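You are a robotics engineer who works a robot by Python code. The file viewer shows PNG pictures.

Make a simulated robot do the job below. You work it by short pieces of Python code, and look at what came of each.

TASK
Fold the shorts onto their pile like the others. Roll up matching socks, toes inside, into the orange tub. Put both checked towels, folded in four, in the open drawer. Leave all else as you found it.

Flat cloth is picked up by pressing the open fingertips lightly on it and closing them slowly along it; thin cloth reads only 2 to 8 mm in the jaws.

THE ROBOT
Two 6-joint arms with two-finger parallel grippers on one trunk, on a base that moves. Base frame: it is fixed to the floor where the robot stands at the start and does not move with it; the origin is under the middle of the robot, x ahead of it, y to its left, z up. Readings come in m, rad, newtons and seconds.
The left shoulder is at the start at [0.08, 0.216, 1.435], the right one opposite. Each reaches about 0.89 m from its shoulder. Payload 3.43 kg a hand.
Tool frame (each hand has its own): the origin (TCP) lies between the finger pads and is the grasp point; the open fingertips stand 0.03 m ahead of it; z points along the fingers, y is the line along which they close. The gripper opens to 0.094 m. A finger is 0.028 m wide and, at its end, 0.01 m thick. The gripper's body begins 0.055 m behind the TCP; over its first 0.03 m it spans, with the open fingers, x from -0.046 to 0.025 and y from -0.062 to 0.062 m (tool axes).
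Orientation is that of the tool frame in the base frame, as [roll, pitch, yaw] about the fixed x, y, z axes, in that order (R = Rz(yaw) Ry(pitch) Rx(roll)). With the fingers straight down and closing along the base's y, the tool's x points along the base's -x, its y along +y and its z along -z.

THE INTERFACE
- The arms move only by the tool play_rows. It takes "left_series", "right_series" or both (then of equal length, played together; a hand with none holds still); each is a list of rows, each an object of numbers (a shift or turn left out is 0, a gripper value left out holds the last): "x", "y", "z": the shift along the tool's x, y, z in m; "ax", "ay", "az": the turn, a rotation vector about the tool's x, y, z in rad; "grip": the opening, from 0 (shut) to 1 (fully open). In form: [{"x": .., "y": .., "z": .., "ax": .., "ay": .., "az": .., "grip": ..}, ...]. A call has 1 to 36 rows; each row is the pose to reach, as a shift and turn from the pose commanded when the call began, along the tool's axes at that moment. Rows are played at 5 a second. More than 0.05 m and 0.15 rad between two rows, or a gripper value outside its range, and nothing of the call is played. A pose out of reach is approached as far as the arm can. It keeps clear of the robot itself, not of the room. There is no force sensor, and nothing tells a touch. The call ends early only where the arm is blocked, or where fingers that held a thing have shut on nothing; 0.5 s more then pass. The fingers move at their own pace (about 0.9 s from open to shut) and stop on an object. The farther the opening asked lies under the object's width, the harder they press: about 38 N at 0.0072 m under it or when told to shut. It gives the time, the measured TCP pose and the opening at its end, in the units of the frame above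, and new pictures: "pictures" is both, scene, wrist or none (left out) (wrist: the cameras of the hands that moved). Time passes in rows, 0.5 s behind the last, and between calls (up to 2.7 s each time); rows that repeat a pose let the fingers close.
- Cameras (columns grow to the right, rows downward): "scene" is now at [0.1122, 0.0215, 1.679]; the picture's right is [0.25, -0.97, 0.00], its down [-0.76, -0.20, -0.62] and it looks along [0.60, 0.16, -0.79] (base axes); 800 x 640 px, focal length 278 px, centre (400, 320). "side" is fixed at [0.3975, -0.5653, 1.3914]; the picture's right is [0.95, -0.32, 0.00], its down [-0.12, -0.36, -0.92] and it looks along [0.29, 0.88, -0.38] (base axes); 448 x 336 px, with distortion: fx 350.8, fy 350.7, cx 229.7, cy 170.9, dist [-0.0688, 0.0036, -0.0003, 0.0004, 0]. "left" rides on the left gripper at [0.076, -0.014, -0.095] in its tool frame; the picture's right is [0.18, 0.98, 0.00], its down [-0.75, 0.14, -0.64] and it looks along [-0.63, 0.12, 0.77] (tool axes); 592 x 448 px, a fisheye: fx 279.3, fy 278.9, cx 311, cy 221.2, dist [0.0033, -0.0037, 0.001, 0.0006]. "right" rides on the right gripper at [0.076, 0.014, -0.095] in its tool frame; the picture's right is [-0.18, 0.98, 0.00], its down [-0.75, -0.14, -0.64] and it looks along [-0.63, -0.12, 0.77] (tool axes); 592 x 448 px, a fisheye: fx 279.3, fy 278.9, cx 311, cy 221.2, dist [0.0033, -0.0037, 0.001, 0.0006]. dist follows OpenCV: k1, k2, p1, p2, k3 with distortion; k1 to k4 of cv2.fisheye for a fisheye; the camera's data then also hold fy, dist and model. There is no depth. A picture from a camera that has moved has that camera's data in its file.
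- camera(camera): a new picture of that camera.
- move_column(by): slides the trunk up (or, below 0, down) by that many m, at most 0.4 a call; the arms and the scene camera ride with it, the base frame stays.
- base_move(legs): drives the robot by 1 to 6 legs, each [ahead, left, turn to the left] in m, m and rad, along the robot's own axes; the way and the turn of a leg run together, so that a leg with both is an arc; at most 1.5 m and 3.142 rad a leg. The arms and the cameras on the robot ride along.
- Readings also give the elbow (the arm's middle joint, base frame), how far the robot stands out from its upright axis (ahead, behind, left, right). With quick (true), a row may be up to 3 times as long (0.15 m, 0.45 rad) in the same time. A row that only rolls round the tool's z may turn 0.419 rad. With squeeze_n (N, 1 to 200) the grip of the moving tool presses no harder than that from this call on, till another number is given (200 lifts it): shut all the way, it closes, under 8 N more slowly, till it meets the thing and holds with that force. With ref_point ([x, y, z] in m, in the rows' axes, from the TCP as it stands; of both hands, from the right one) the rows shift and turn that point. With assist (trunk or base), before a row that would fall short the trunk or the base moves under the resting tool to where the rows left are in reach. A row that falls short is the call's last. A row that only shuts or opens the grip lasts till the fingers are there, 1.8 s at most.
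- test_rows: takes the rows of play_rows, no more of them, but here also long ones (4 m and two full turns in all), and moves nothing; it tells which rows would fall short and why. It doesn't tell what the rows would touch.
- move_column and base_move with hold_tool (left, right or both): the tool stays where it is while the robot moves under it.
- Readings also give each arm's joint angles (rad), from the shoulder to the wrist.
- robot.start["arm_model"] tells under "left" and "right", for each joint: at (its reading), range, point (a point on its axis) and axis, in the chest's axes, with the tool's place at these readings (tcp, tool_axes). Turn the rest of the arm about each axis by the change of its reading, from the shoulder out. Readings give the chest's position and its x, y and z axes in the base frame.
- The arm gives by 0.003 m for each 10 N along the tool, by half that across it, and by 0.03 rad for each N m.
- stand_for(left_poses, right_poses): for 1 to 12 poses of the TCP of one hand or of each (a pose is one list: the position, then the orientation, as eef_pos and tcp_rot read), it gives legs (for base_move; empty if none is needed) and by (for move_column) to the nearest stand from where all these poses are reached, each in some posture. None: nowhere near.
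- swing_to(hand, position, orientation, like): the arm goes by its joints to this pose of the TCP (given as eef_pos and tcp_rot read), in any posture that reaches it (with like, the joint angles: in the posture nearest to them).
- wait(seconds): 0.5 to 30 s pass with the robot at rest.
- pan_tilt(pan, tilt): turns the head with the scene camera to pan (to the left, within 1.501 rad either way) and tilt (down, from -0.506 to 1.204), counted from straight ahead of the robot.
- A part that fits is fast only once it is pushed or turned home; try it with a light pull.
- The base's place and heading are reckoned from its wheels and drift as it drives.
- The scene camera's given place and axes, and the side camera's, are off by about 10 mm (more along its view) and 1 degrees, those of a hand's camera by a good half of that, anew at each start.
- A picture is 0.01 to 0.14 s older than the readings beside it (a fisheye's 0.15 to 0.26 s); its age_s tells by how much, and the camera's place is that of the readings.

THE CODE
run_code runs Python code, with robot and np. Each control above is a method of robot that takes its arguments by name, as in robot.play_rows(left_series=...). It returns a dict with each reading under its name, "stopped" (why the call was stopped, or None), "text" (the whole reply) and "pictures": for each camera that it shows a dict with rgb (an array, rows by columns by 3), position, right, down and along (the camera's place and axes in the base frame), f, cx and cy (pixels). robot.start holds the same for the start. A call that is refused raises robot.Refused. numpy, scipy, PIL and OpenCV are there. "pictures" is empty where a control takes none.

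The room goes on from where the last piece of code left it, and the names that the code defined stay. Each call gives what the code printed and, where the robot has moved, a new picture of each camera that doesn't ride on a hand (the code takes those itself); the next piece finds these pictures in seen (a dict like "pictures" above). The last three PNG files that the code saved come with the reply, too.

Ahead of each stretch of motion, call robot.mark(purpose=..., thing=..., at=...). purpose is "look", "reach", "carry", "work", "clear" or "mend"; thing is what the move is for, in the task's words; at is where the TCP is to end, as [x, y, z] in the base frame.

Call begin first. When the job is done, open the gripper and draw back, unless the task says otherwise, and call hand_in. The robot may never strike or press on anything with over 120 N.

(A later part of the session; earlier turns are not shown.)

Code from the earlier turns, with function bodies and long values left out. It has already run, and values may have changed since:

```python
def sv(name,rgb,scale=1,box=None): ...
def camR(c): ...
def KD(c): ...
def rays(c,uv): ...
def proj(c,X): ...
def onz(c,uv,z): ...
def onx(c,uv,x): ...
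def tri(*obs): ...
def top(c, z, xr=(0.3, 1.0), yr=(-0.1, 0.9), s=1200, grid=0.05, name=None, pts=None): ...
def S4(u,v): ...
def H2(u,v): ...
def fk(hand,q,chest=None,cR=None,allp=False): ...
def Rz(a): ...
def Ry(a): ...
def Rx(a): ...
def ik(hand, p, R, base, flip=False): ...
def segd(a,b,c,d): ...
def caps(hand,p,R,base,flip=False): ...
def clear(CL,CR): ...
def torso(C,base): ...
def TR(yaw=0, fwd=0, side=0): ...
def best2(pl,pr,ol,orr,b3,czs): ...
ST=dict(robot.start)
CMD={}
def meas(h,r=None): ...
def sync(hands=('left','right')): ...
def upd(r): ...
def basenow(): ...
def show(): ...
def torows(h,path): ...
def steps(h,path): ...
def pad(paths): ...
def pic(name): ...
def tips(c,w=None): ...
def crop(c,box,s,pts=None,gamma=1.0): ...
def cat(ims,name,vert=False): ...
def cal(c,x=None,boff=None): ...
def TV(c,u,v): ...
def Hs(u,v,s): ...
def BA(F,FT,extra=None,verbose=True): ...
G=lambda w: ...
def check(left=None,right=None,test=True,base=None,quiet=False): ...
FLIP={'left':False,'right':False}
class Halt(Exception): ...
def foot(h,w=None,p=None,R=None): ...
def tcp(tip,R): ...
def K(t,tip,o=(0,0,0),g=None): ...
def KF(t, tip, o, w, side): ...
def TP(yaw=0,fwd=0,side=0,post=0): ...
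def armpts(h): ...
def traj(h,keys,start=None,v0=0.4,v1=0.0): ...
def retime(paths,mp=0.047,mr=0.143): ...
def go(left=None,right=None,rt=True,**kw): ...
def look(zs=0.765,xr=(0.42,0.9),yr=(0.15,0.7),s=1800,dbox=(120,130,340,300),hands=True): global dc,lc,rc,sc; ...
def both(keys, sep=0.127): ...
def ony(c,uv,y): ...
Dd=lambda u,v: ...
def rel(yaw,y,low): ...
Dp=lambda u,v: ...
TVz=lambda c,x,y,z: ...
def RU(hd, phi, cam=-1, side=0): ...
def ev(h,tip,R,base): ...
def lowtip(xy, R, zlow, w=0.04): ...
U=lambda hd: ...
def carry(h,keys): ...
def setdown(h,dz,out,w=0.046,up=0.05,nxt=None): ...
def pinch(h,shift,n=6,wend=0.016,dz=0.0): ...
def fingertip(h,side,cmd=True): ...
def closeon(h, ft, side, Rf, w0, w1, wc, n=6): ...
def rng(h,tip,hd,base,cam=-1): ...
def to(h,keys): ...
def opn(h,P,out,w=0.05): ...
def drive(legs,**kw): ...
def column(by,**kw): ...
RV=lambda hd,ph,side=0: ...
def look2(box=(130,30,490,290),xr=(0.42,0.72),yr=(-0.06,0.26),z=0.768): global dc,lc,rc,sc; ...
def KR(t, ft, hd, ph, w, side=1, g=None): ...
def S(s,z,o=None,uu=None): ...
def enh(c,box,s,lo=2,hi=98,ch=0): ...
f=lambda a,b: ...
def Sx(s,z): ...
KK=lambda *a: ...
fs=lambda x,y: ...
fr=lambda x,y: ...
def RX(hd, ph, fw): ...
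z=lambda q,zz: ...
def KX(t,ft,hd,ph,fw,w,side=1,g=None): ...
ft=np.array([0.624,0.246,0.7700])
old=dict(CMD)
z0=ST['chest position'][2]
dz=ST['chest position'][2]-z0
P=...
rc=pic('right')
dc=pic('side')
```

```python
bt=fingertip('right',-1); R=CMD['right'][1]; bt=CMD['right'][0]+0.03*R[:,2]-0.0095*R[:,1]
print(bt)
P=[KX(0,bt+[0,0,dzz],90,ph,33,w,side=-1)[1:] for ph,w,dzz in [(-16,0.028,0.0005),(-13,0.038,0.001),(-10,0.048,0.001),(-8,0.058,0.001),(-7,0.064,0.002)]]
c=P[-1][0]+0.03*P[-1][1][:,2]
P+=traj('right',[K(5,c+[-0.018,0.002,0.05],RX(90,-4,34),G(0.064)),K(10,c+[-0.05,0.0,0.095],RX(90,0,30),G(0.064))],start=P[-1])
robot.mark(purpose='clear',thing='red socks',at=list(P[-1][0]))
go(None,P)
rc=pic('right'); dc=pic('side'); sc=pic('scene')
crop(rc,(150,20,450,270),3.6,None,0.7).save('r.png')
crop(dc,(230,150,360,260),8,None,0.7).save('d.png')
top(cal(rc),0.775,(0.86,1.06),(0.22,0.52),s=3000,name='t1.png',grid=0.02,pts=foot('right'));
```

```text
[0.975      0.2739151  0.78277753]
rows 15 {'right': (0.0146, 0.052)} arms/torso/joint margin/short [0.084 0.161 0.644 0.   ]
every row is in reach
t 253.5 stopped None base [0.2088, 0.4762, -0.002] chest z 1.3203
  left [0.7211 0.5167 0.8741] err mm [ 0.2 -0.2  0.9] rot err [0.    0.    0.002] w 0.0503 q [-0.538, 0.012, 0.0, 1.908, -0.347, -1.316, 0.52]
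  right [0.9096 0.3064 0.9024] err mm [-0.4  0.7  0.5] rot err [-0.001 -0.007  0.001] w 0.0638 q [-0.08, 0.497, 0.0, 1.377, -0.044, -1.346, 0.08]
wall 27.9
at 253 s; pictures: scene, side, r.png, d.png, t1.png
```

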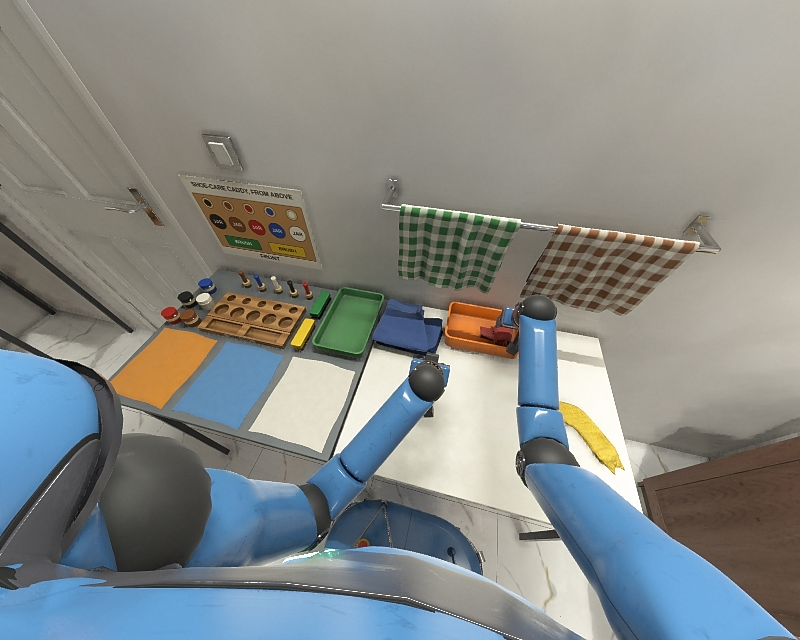

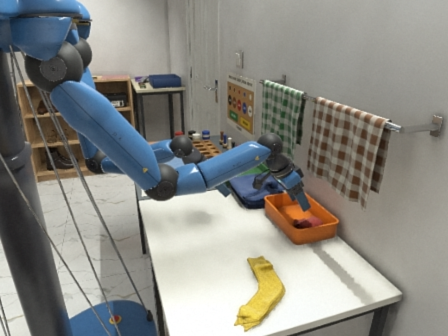

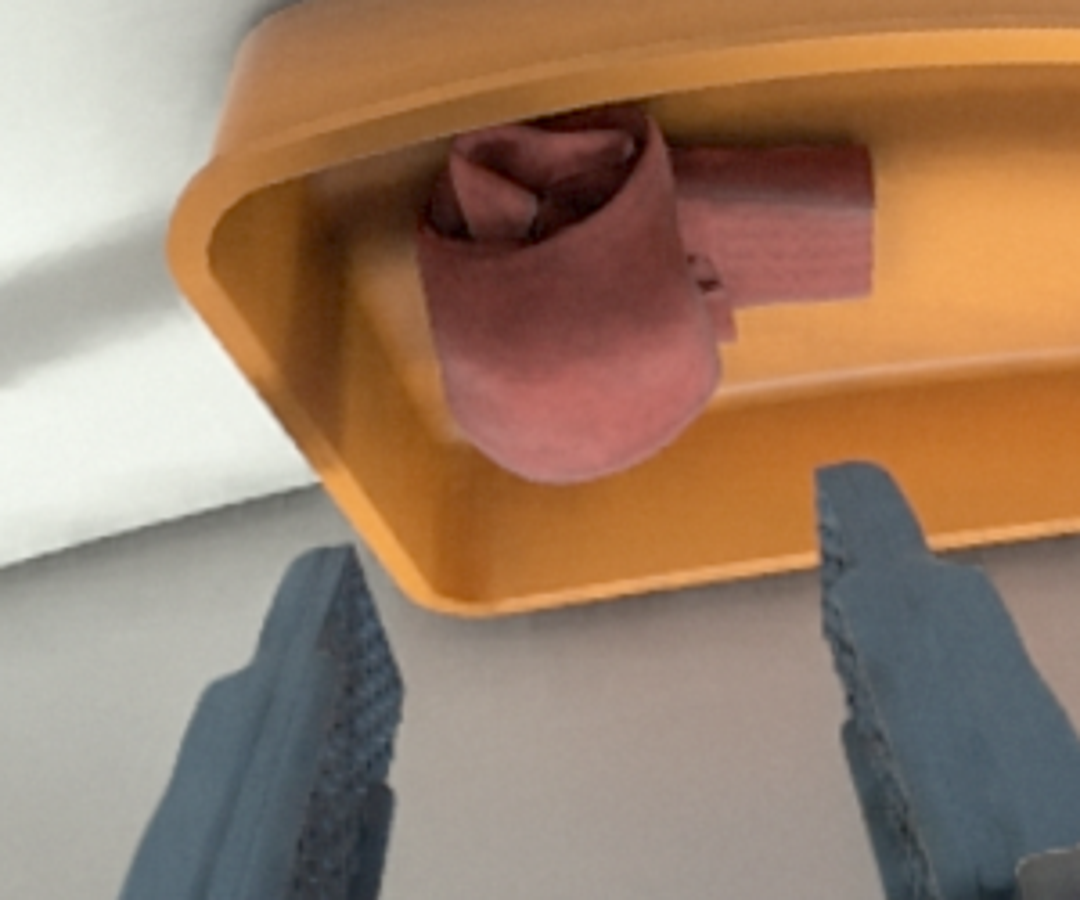

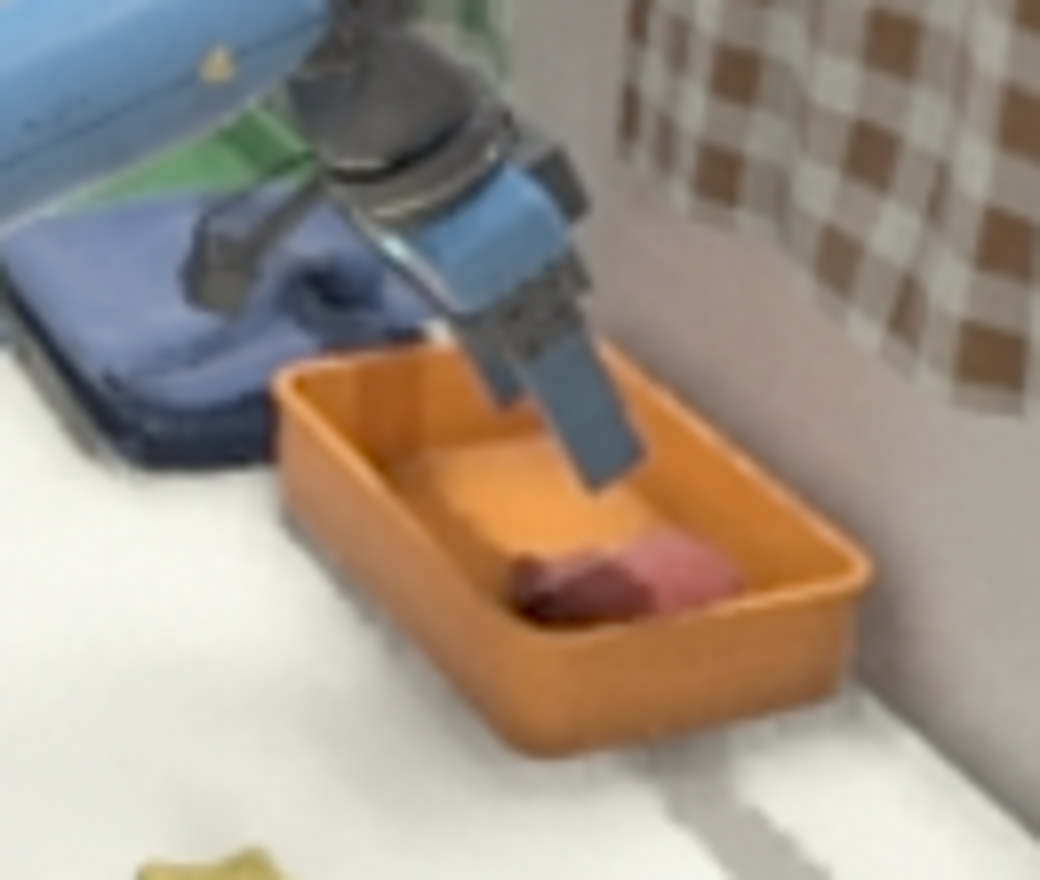

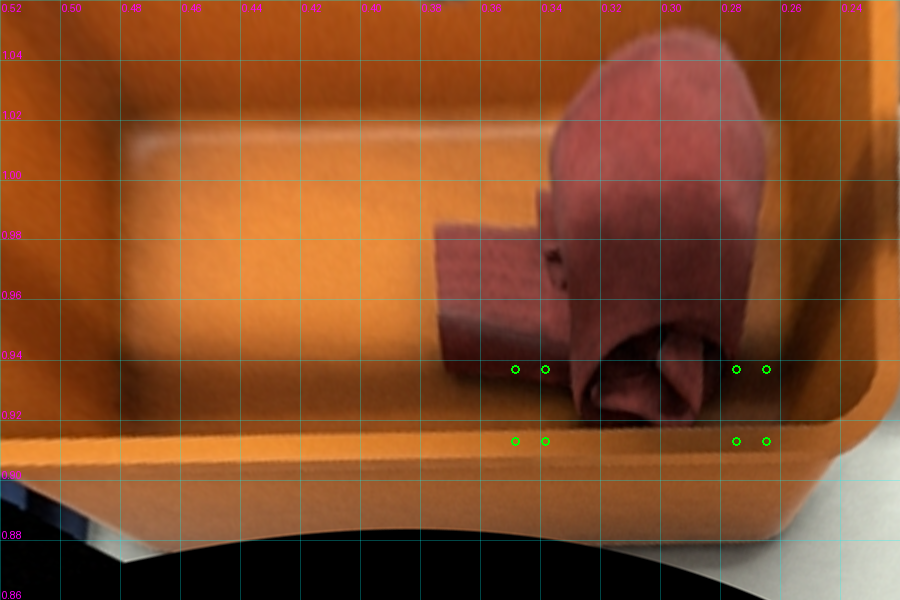

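```python
ft=np.array([0.967,0.315,0.7768])
P=traj('right',[KX(7,(0.962,0.295,0.822),90,-14,33,0.034),KX(12,(0.967,0.295,0.7785),90,-20,33,0.034),KX(15,(0.967,0.308,0.7772),90,-10,33,0.035),KX(18,ft+[0,0.001,0],90,5,33,0.036)])
P+=closeon('right',ft+[0,0.001,0],1,lambda f:RX(90,5+6*f*f,33),0.036,0.017,0.008,n=4)
PL=traj('left',[K(8,(0.74,0.56,0.93),TP(-30,45,0)),K(20,(0.76,0.60,1.06),TP(-90,58,0),G(0.04))])
robot.mark(purpose='work',thing='red socks',at=list(P[-1][0]))
go(PL,P,squeeze_n=12)
rc=pic('right'); dc=pic('side'); sc=pic('scene')
crop(rc,(150,60,450,310),3.6,None,0.7).save('r.png')
crop(dc,(230,150,360,260),8,None,0.7).save('d.png')
crop(sc,(430,280,550,370),8,None,0.7).save('t1.png')
```

```text
rows 24 {'left': (0.0146, 0.12), 'right': (0.0113, 0.111)} arms/torso/joint margin/short [0.12  0.027 0.17  0.   ]
every row is in reach
t 260.3 stopped None base [0.2088, 0.4762, -0.002] chest z 1.3203
  left [0.7348 0.5999 1.0761] err mm [ 0.2 -0.1  0.2] rot err [ 0.    -0.001  0.002] w 0.0413 q [-0.337, 0.07, 0.0, 2.388, -0.286, -1.475, -1.36]
  right [0.9521 0.3058 0.8053] err mm [1.4 0.7 5. ] rot err [ 0.006 -0.008 -0.003] w 0.0065 q [-0.012, 0.623, 0.0, 0.827, 0.206, -0.866, -0.01]
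wall 99.9
at 260 s; pictures: scene, side, r.png, d.png, t1.png
```

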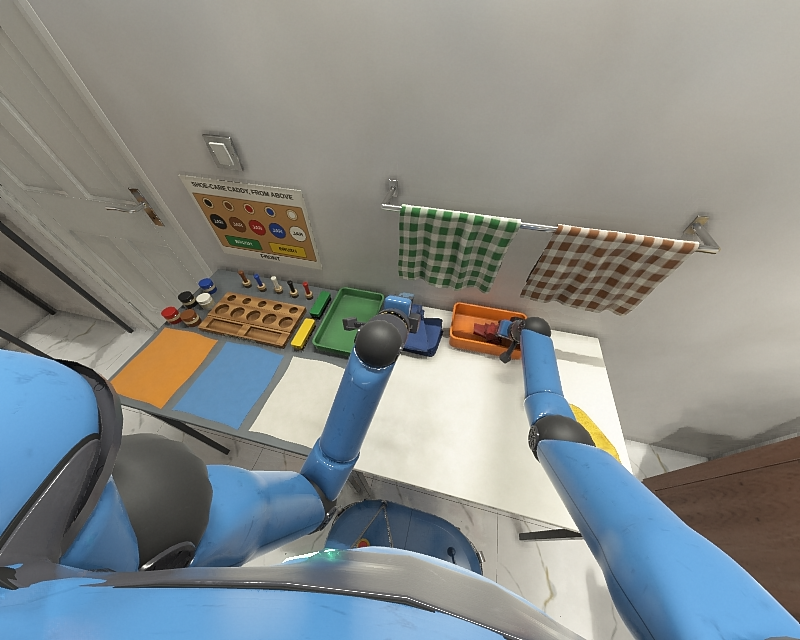

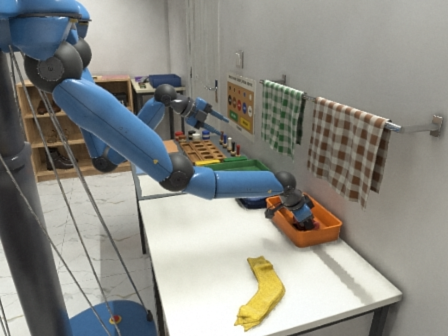

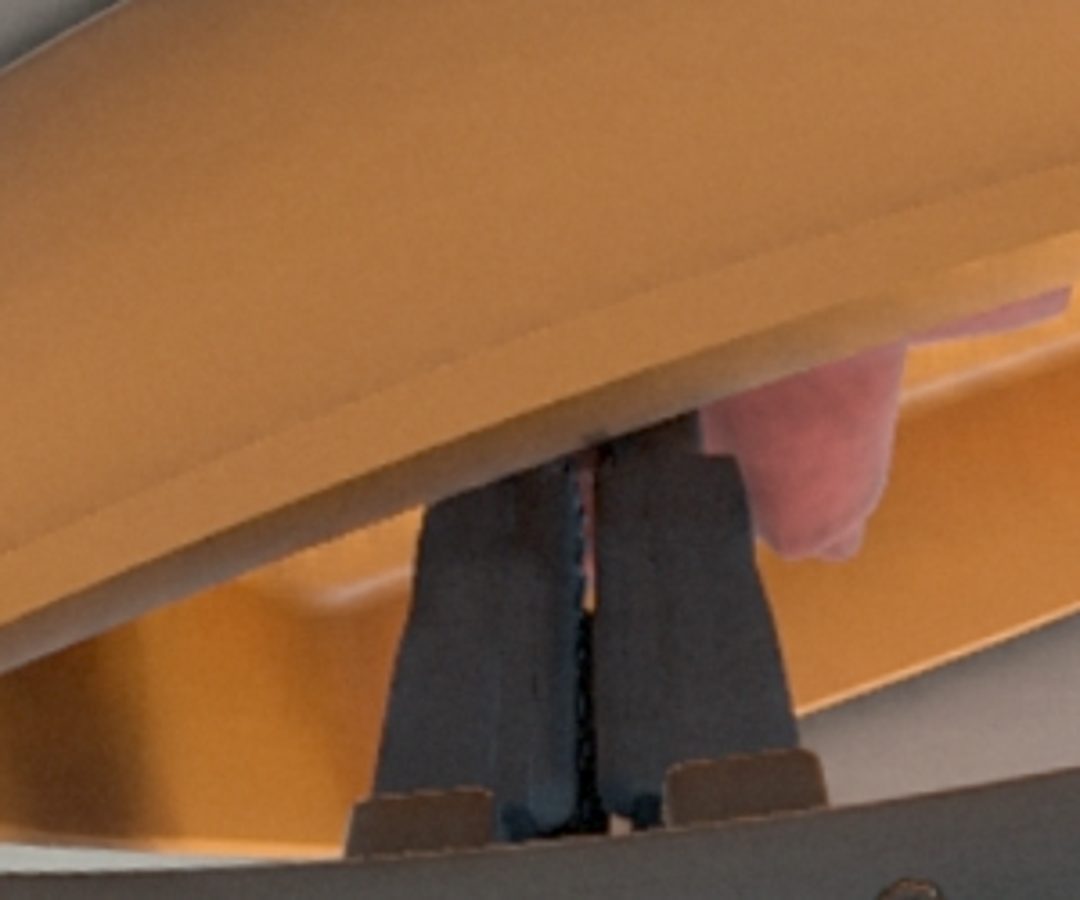

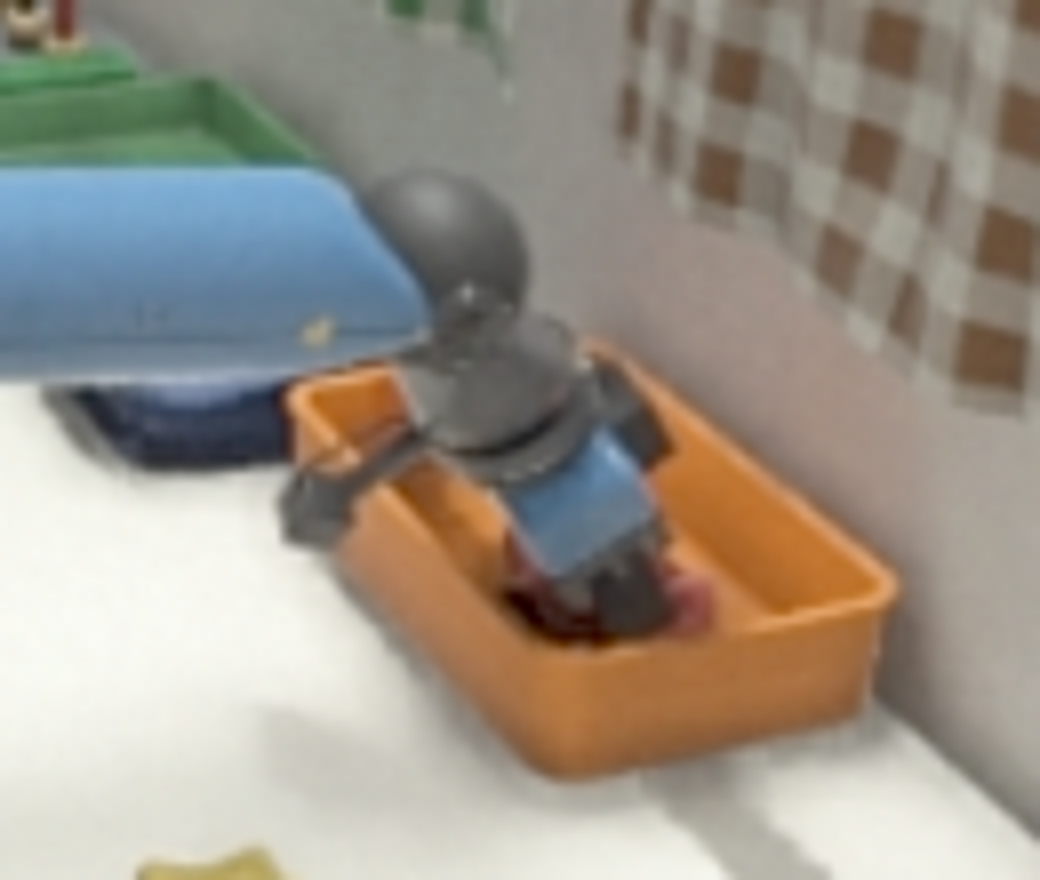

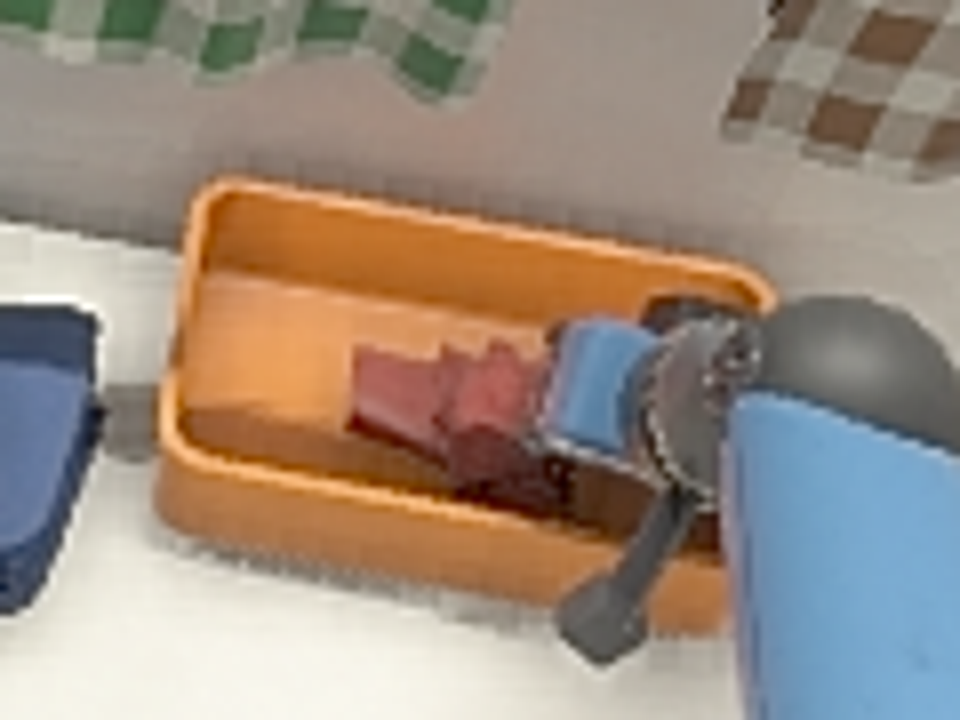

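```python
top(cal(sc),0.818,(0.80,1.10),(0.18,0.58),s=2500,name='d.png',grid=0.02);
top(cal(sc),0.77,(0.86,1.06),(0.22,0.52),s=3000,name='t1.png',grid=0.02,pts=foot('right'));
```

```text
at 260 s; pictures: d.png, t1.png
```

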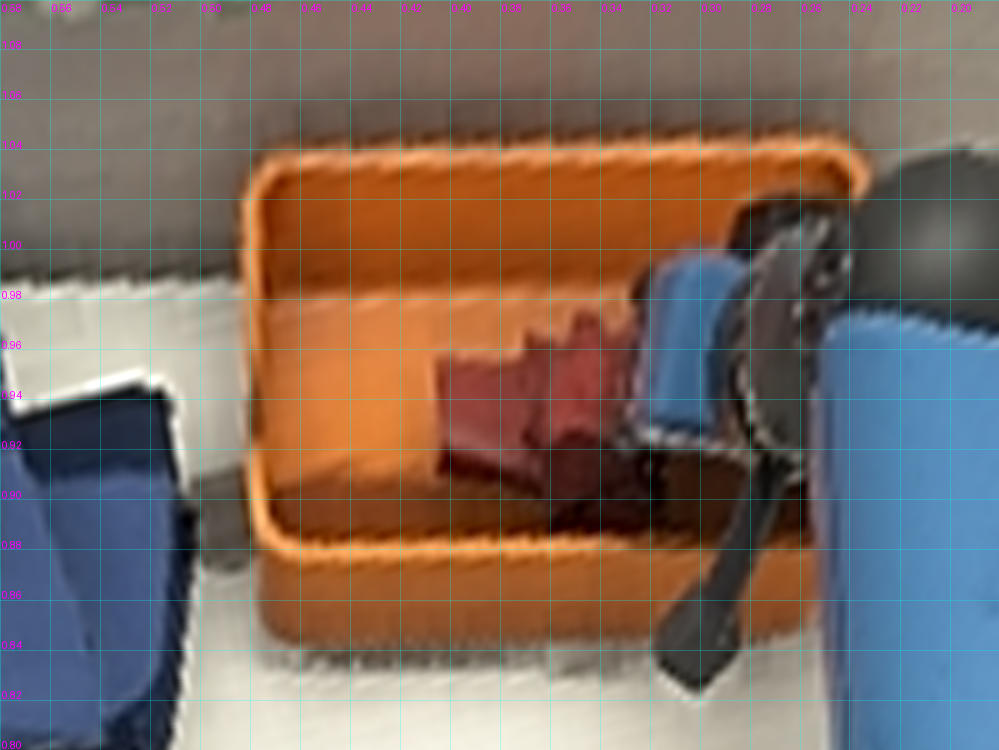

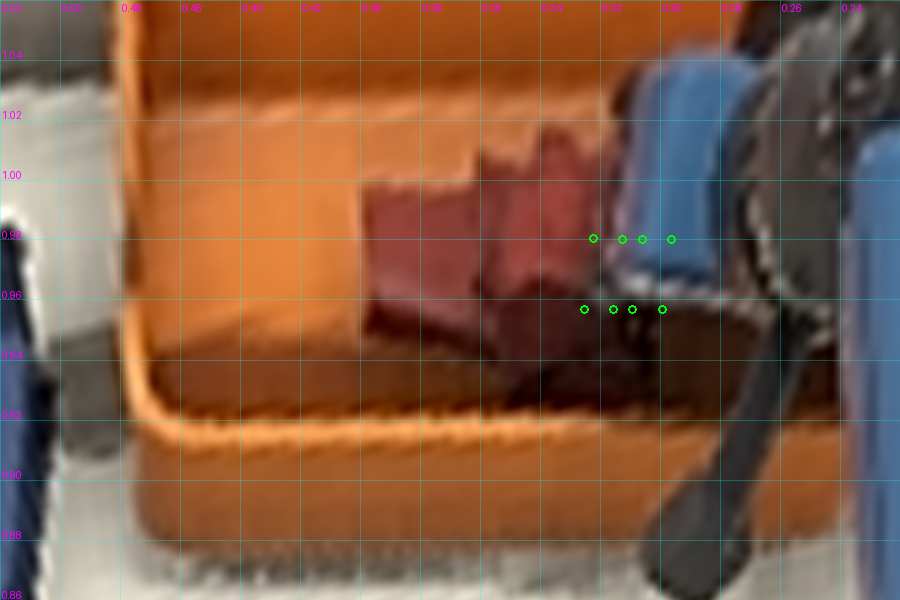

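```python
Q=traj('right',[KX(4,(0.968,0.328,0.804),90,5,33,0.007,g=0),KX(8,(0.970,0.356,0.815),90,-4,33,0.007,g=0),KX(12,(0.972,0.385,0.810),90,-12,33,0.007,g=0),KX(15,(0.973,0.401,0.799),90,-16,33,0.007,g=0)])
e=np.array([0.973,0.401,0.799])
Q+=[KX(0,e+[0,0.001,0],90,-16,33,0.008,g=G(0.022))[1:],KX(0,e+[0,0.008,0.001],90,-15,33,0.020,g=G(0.022))[1:]]
Q+=traj('right',[KX(4,e+[-0.01,0.014,0.025],90,-10,33,0.024),K(10,(0.915,0.385,0.885),RX(90,0,30),G(0.04))],start=Q[-1])
robot.mark(purpose='work',thing='red socks',at=list(Q[-1][0]))
go(None,Q)
rc=pic('right'); dc=pic('side'); sc=pic('scene')
crop(rc,(170,20,470,270),3.6,None,0.7).save('r.png')
crop(sc,(430,280,550,370),8,None,0.7).save('d.png')
top(cal(rc),0.775,(0.86,1.06),(0.22,0.52),s=3000,name='t1.png',grid=0.02,pts=foot('right'));
```

```text
rows 27 {'right': (0.018, 0.042)} arms/torso/joint margin/short [0.104 0.147 0.472 0.   ]
every row is in reach
t 266.6 stopped None base [0.2088, 0.4762, -0.002] chest z 1.3203
  left [0.7356 0.5998 1.0754] err mm [ 1.  -0.2 -0.5] rot err [ 0.    -0.     0.002] w 0.0413 q [-0.339, 0.068, 0.0, 2.389, -0.286, -1.475, -1.36]
  right [0.8996 0.3862 0.9115] err mm [-0.4  1.2  0.5] rot err [-0.001 -0.003  0.003] w 0.04 q [-0.234, 0.513, 0.0, 1.382, -0.12, -1.381, 0.225]
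wall 98.8
at 267 s; pictures: scene, side, r.png, d.png, t1.png
```

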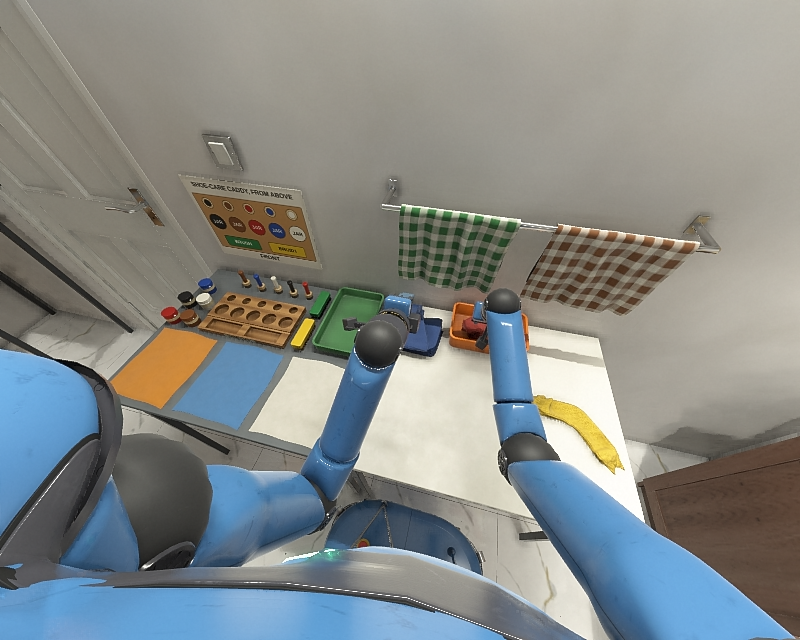

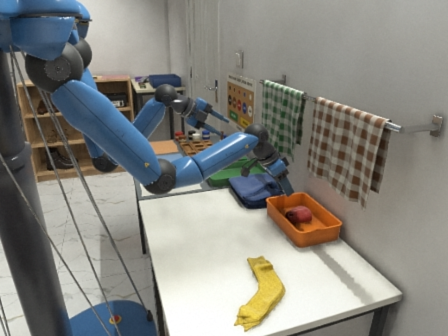

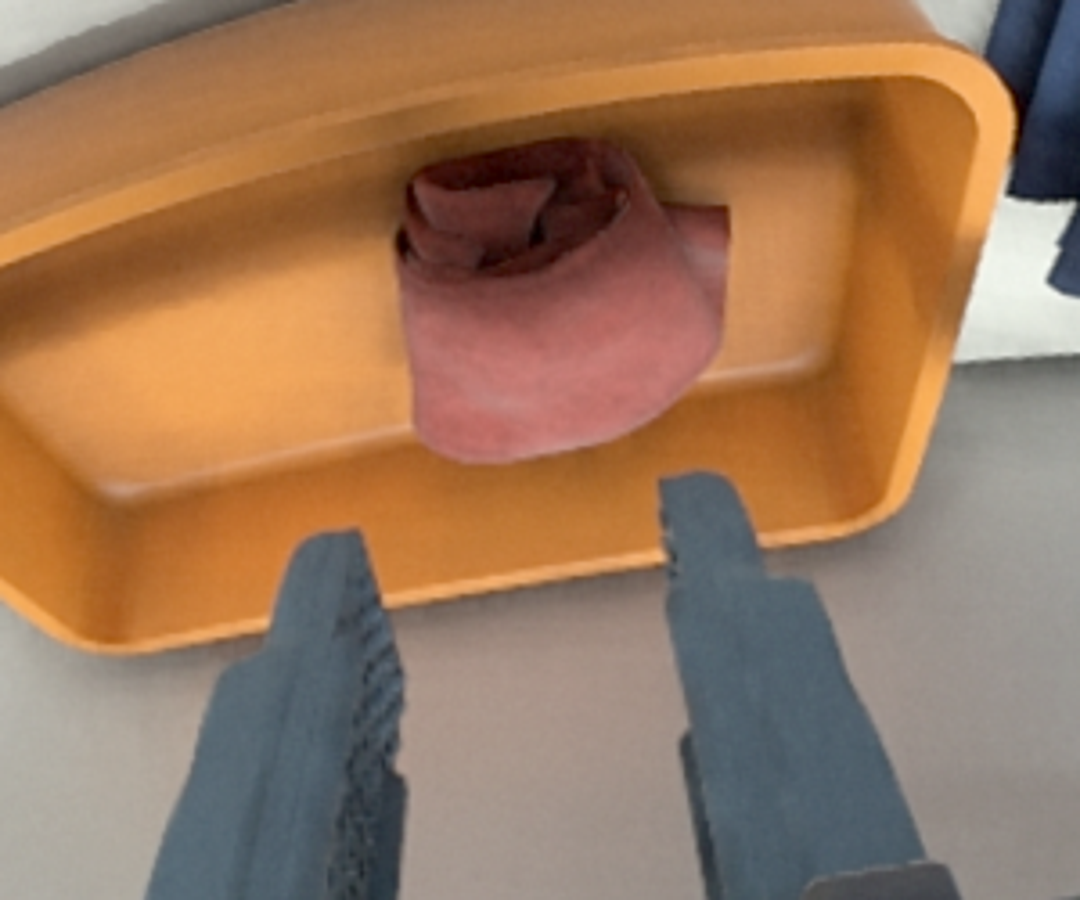

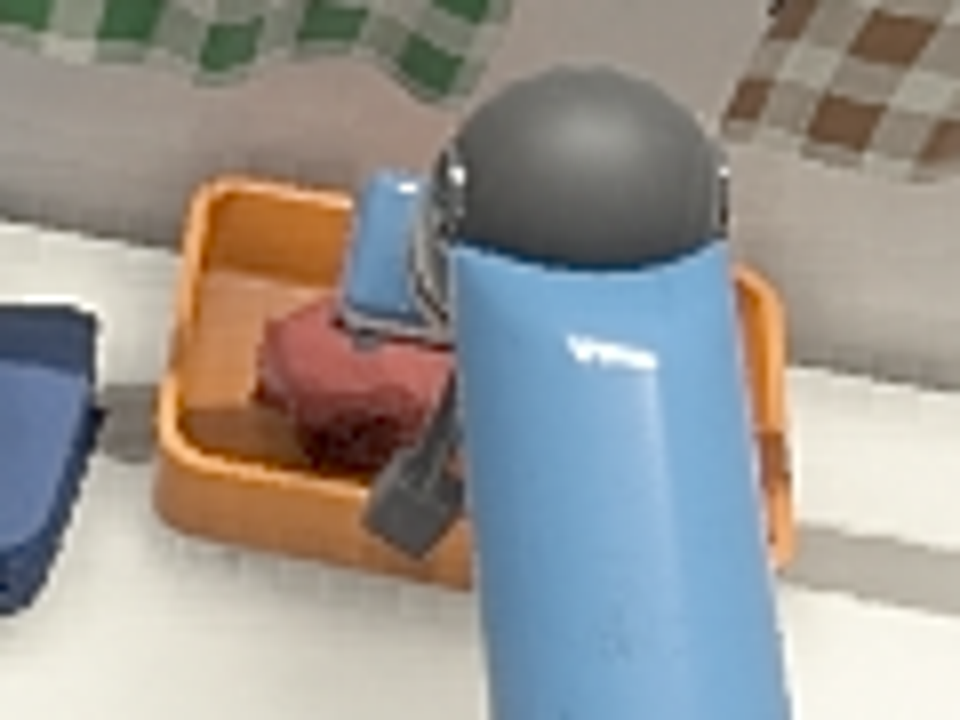

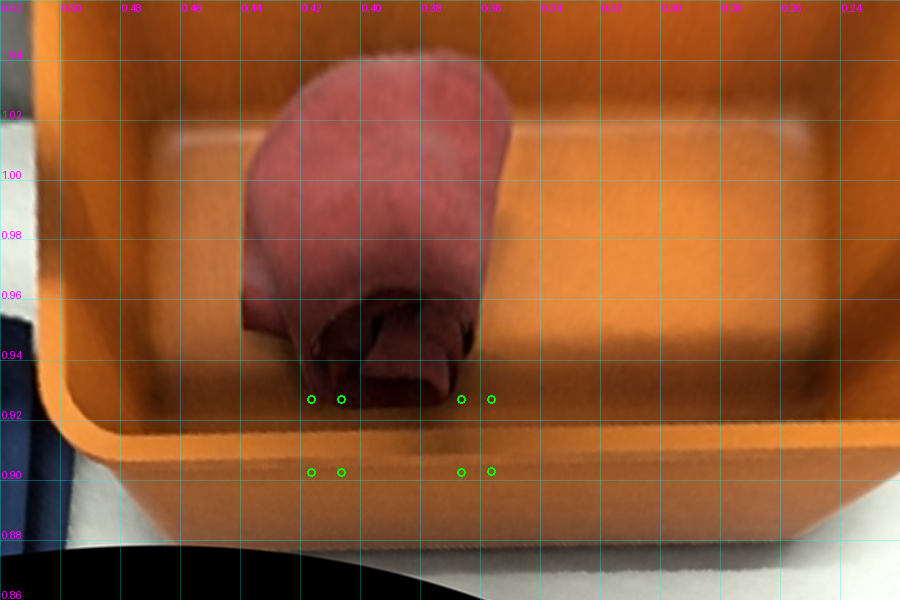

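```python
def q_(h,tip,R,base=None):
    C,q,sh,mar=caps(h,tcp(tip,R),R,base or basenow(),FLIP[h]); return np.round(q,2),round(float(sh),3),round(float(mar),2),round(float(torso(C,base or basenow())),3)
for nm,tip,R in [('hover',(0.645,0.022,0.805),RV(34,6)),('pinch',(0.645,0.022,0.761),RV(34,1)),('k6',(0.65,0.06,0.84),RX(34,15,5)),('k12',(0.64,0.10,0.955),RX(32,38,20)),('k18',(0.68,0.11,0.90),RX(30,45,15)),('k24',(0.74,0.12,0.83),RX(26,52,5)),('k30',(0.80,0.125,0.778),RX(22,55,0)),
  ('rear',(0.80,0.125,0.762),RV(195,8)),('rear2',(0.80,0.125,0.762),RV(15,-8)),('fl',(0.70,0.12,0.79),RV(0,55)),('hov2',(0.72,0.12,0.82),RV(0,0)),('fl2',(0.65,0.12,0.79),RV(0,45))]:
    print(nm,q_('right',tip,R))
P=traj('right',[K(8,(0.78,0.22,0.875),RX(65,8,18),G(0.07)),K(17,(0.645,0.022,0.805),RV(34,6),G(0.09))])
robot.mark(purpose='reach',thing='yellow socks',at=list(P[-1][0]))
go(None,P)
look2(box=(130,30,490,300),xr=(0.56,0.82),yr=(-0.05,0.25))
enh(rc,(150,60,330,220),6).save('d.png')
```

```text
hover (array([ 0.64,  0.21,  0.  ,  1.69,  0.1 , -1.86,  0.36]), 0.0, 0.15, 0.128)
pinch (array([ 0.6 ,  0.21,  0.  ,  1.55,  0.02, -1.75,  0.38]), 0.0, 0.26, 0.128)
k6 (array([ 0.63,  0.09,  0.  ,  1.92,  0.22, -1.83,  0.44]), 0.0, 0.17, 0.091)
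k12 (array([ 0.71, -0.14,  0.  ,  2.39,  0.47, -1.65,  0.61]), 0.0, 0.17, 0.016)
k18 (array([ 0.68, -0.14,  0.  ,  2.16,  0.58, -1.43,  0.57]), 0.0, 0.41, 0.014)
k24 (array([ 0.63, -0.03,  0.  ,  1.77,  0.77, -1.23,  0.45]), 0.0, 0.77, 0.051)
k30 (array([ 0.56,  0.12,  0.  ,  1.4 ,  0.88, -1.04,  0.35]), 0.0, 0.97, 0.097)
rear (array([ 0.23,  0.64,  0.  ,  0.87, -0.07, -1.63, -2.07]), 0.0, 0.38, 0.227)
rear2 (array([ 0.23,  0.64,  0.  ,  0.87, -0.07, -1.63,  1.07]), 0.0, 0.38, 0.227)
fl (array([ 0.57, -0.25,  0.  ,  1.83,  0.66, -0.82,  0.73]), 0.0, 0.74, -0.016)
hov2 (array([ 0.32,  0.3 ,  0.  ,  1.6 , -0.  , -1.9 ,  1.25]), 0.0, 0.1, 0.143)
fl2 (array([ 0.63, -0.31,  0.  ,  1.97,  0.5 , -1.04,  0.82]), 0.0, 0.59, -0.034)
rows 17 {'right': (0.0364, 0.087)} arms/torso/joint margin/short [0.155 0.105 0.151 0.   ]
every row is in reach
t 270.4 stopped None base [0.2088, 0.4762, -0.002] chest z 1.3203
  left [0.7356 0.5996 1.0754] err mm [ 1.  -0.4 -0.5] rot err [ 0.    -0.     0.002] w 0.0413 q [-0.339, 0.068, 0.0, 2.389, -0.286, -1.475, -1.36]
  right [0.6427 0.0207 0.835 ] err mm [0.3 0.5 0.2] rot err [ 0.004  0.003 -0.   ] w 0.09 q [0.651, 0.208, 0.0, 1.688, 0.105, -1.862, 0.361]
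wall 3.1
at 270 s; pictures: scene, side, r.png, t1.png, d.png
```

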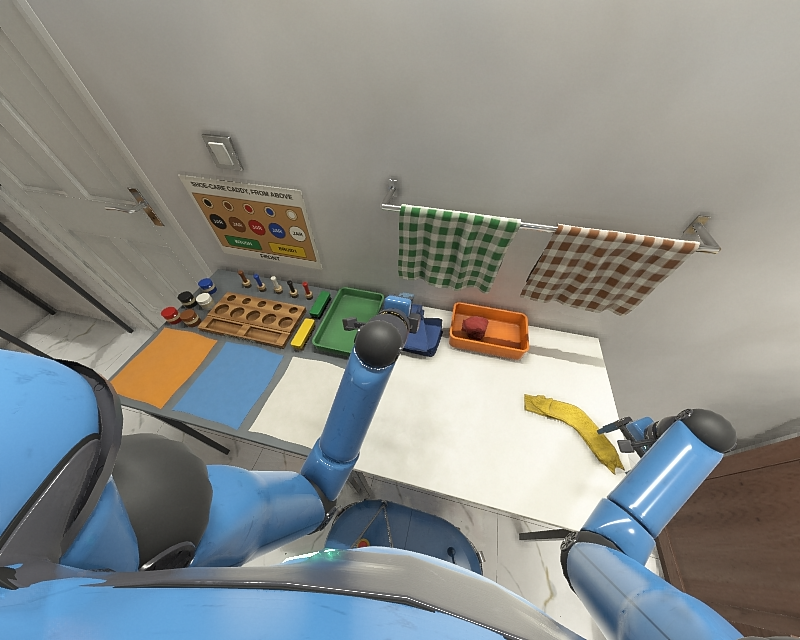

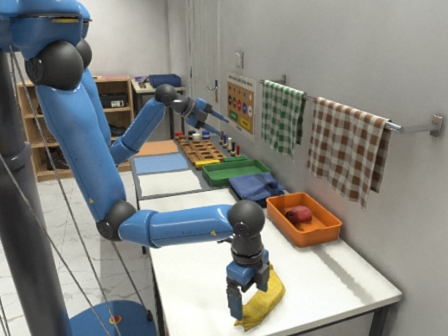

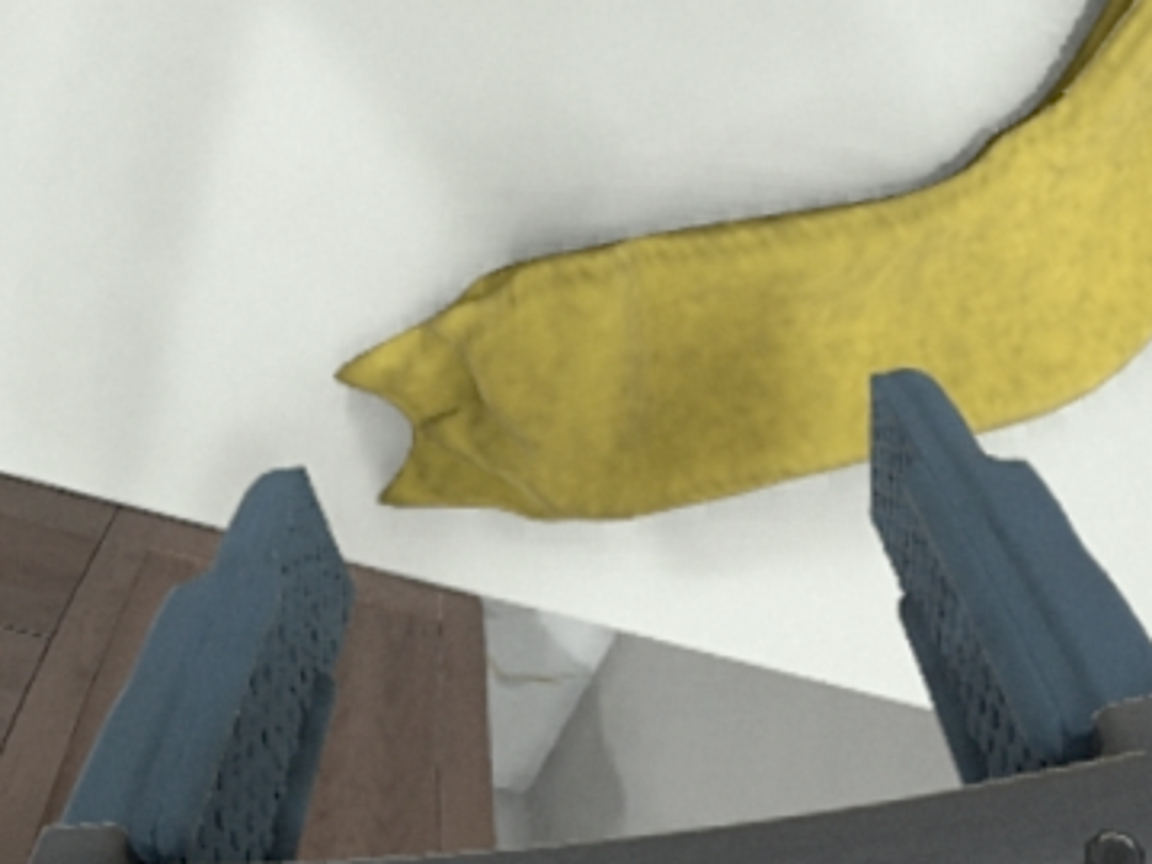

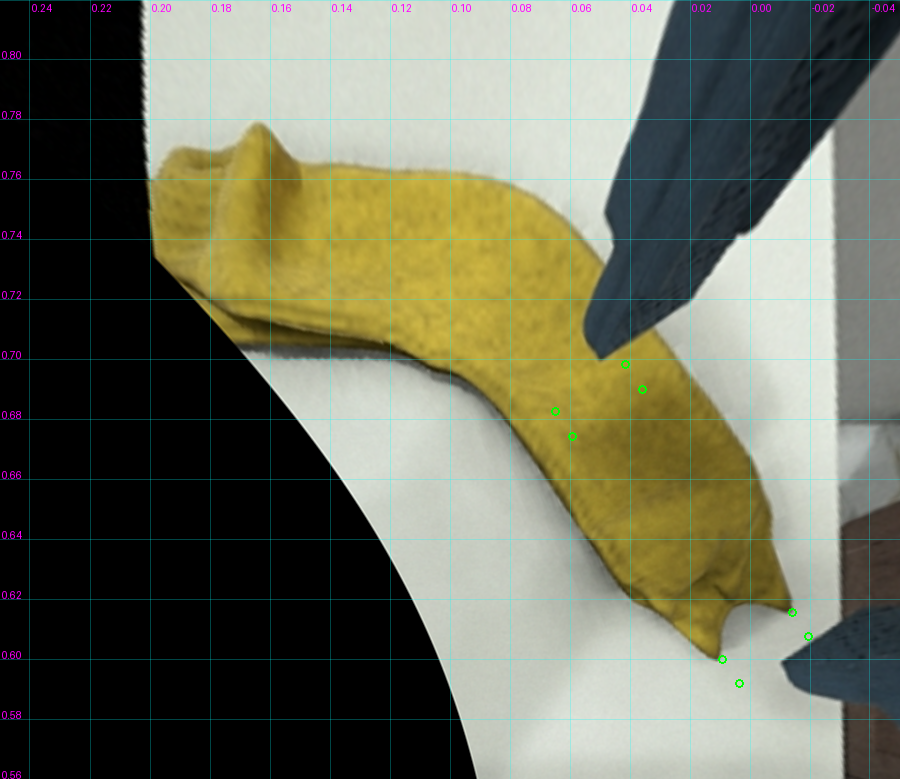

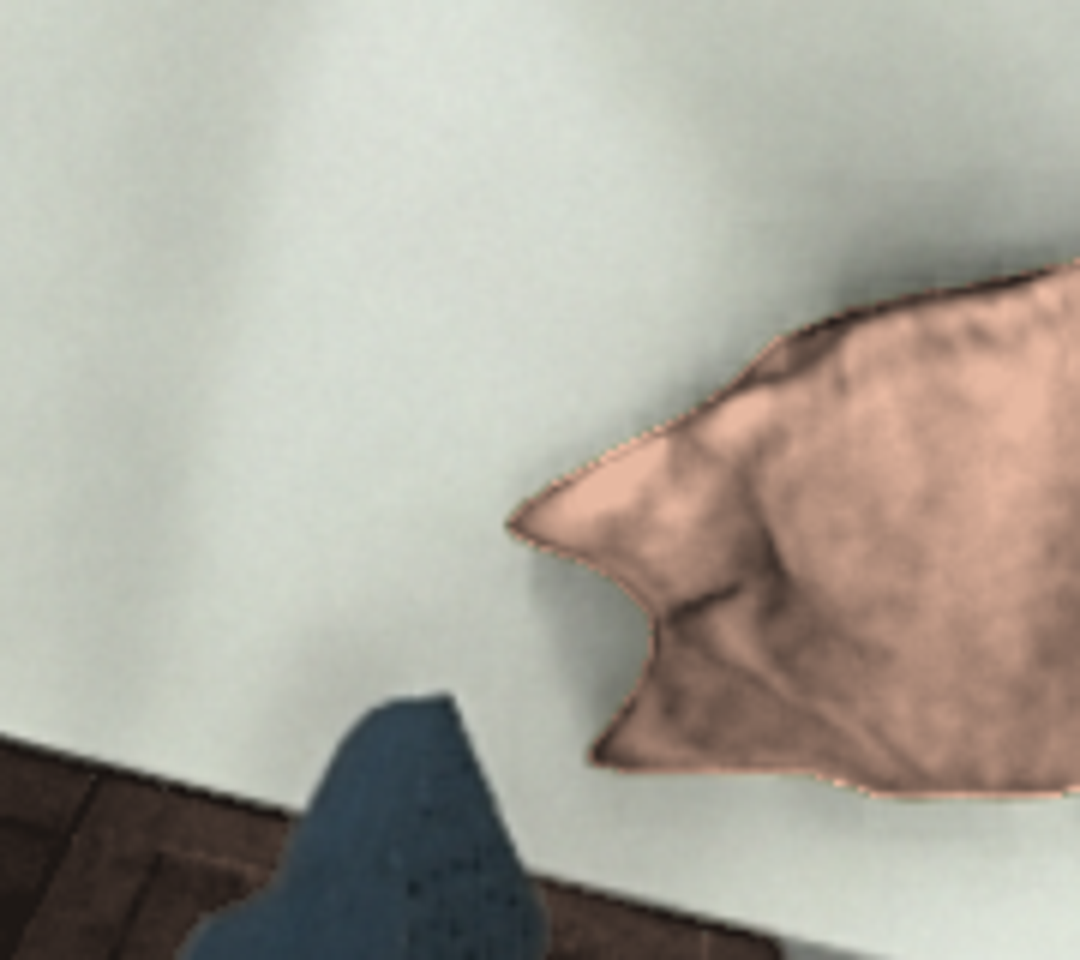

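```python
B=np.array([0.620,0.0090,0.761]); ft=B+U(34)*0.070; ft[2]=0.762
P=traj('right',[KR(4,ft+[0,0,0.016],34,2,0.07),KR(8,ft,34,0.8,0.07)])
P+=closeon('right',ft,1,lambda f:RV(34,0.8+3*f*f),0.07,0.016,0.005,n=8)
robot.mark(purpose='work',thing='yellow socks',at=list(P[-1][0]))
go(None,P,squeeze_n=15)
look2(box=(190,100,440,310),xr=(0.56,0.82),yr=(-0.05,0.25))
```

```text
rows 18 {'right': (0.0087, 0.021)} arms/torso/joint margin/short [0.301 0.127 0.163 0.   ]
every row is in reach
t 275.5 stopped None base [0.2088, 0.4762, -0.002] chest z 1.3203
  left [0.7352 0.6    1.0756] err mm [ 0.6  0.  -0.3] rot err [ 0.    -0.001  0.001] w 0.0413 q [-0.339, 0.068, 0.0, 2.389, -0.286, -1.475, -1.36]
  right [0.6727 0.0447 0.7938] err mm [0.7 0.6 2.2] rot err [-0.002 -0.003 -0.003] w 0.007 q [0.548, 0.227, 0.0, 1.531, 0.063, -1.726, 0.445]
wall 47.0
at 276 s; pictures: scene, side, r.png, t1.png, d.png
```

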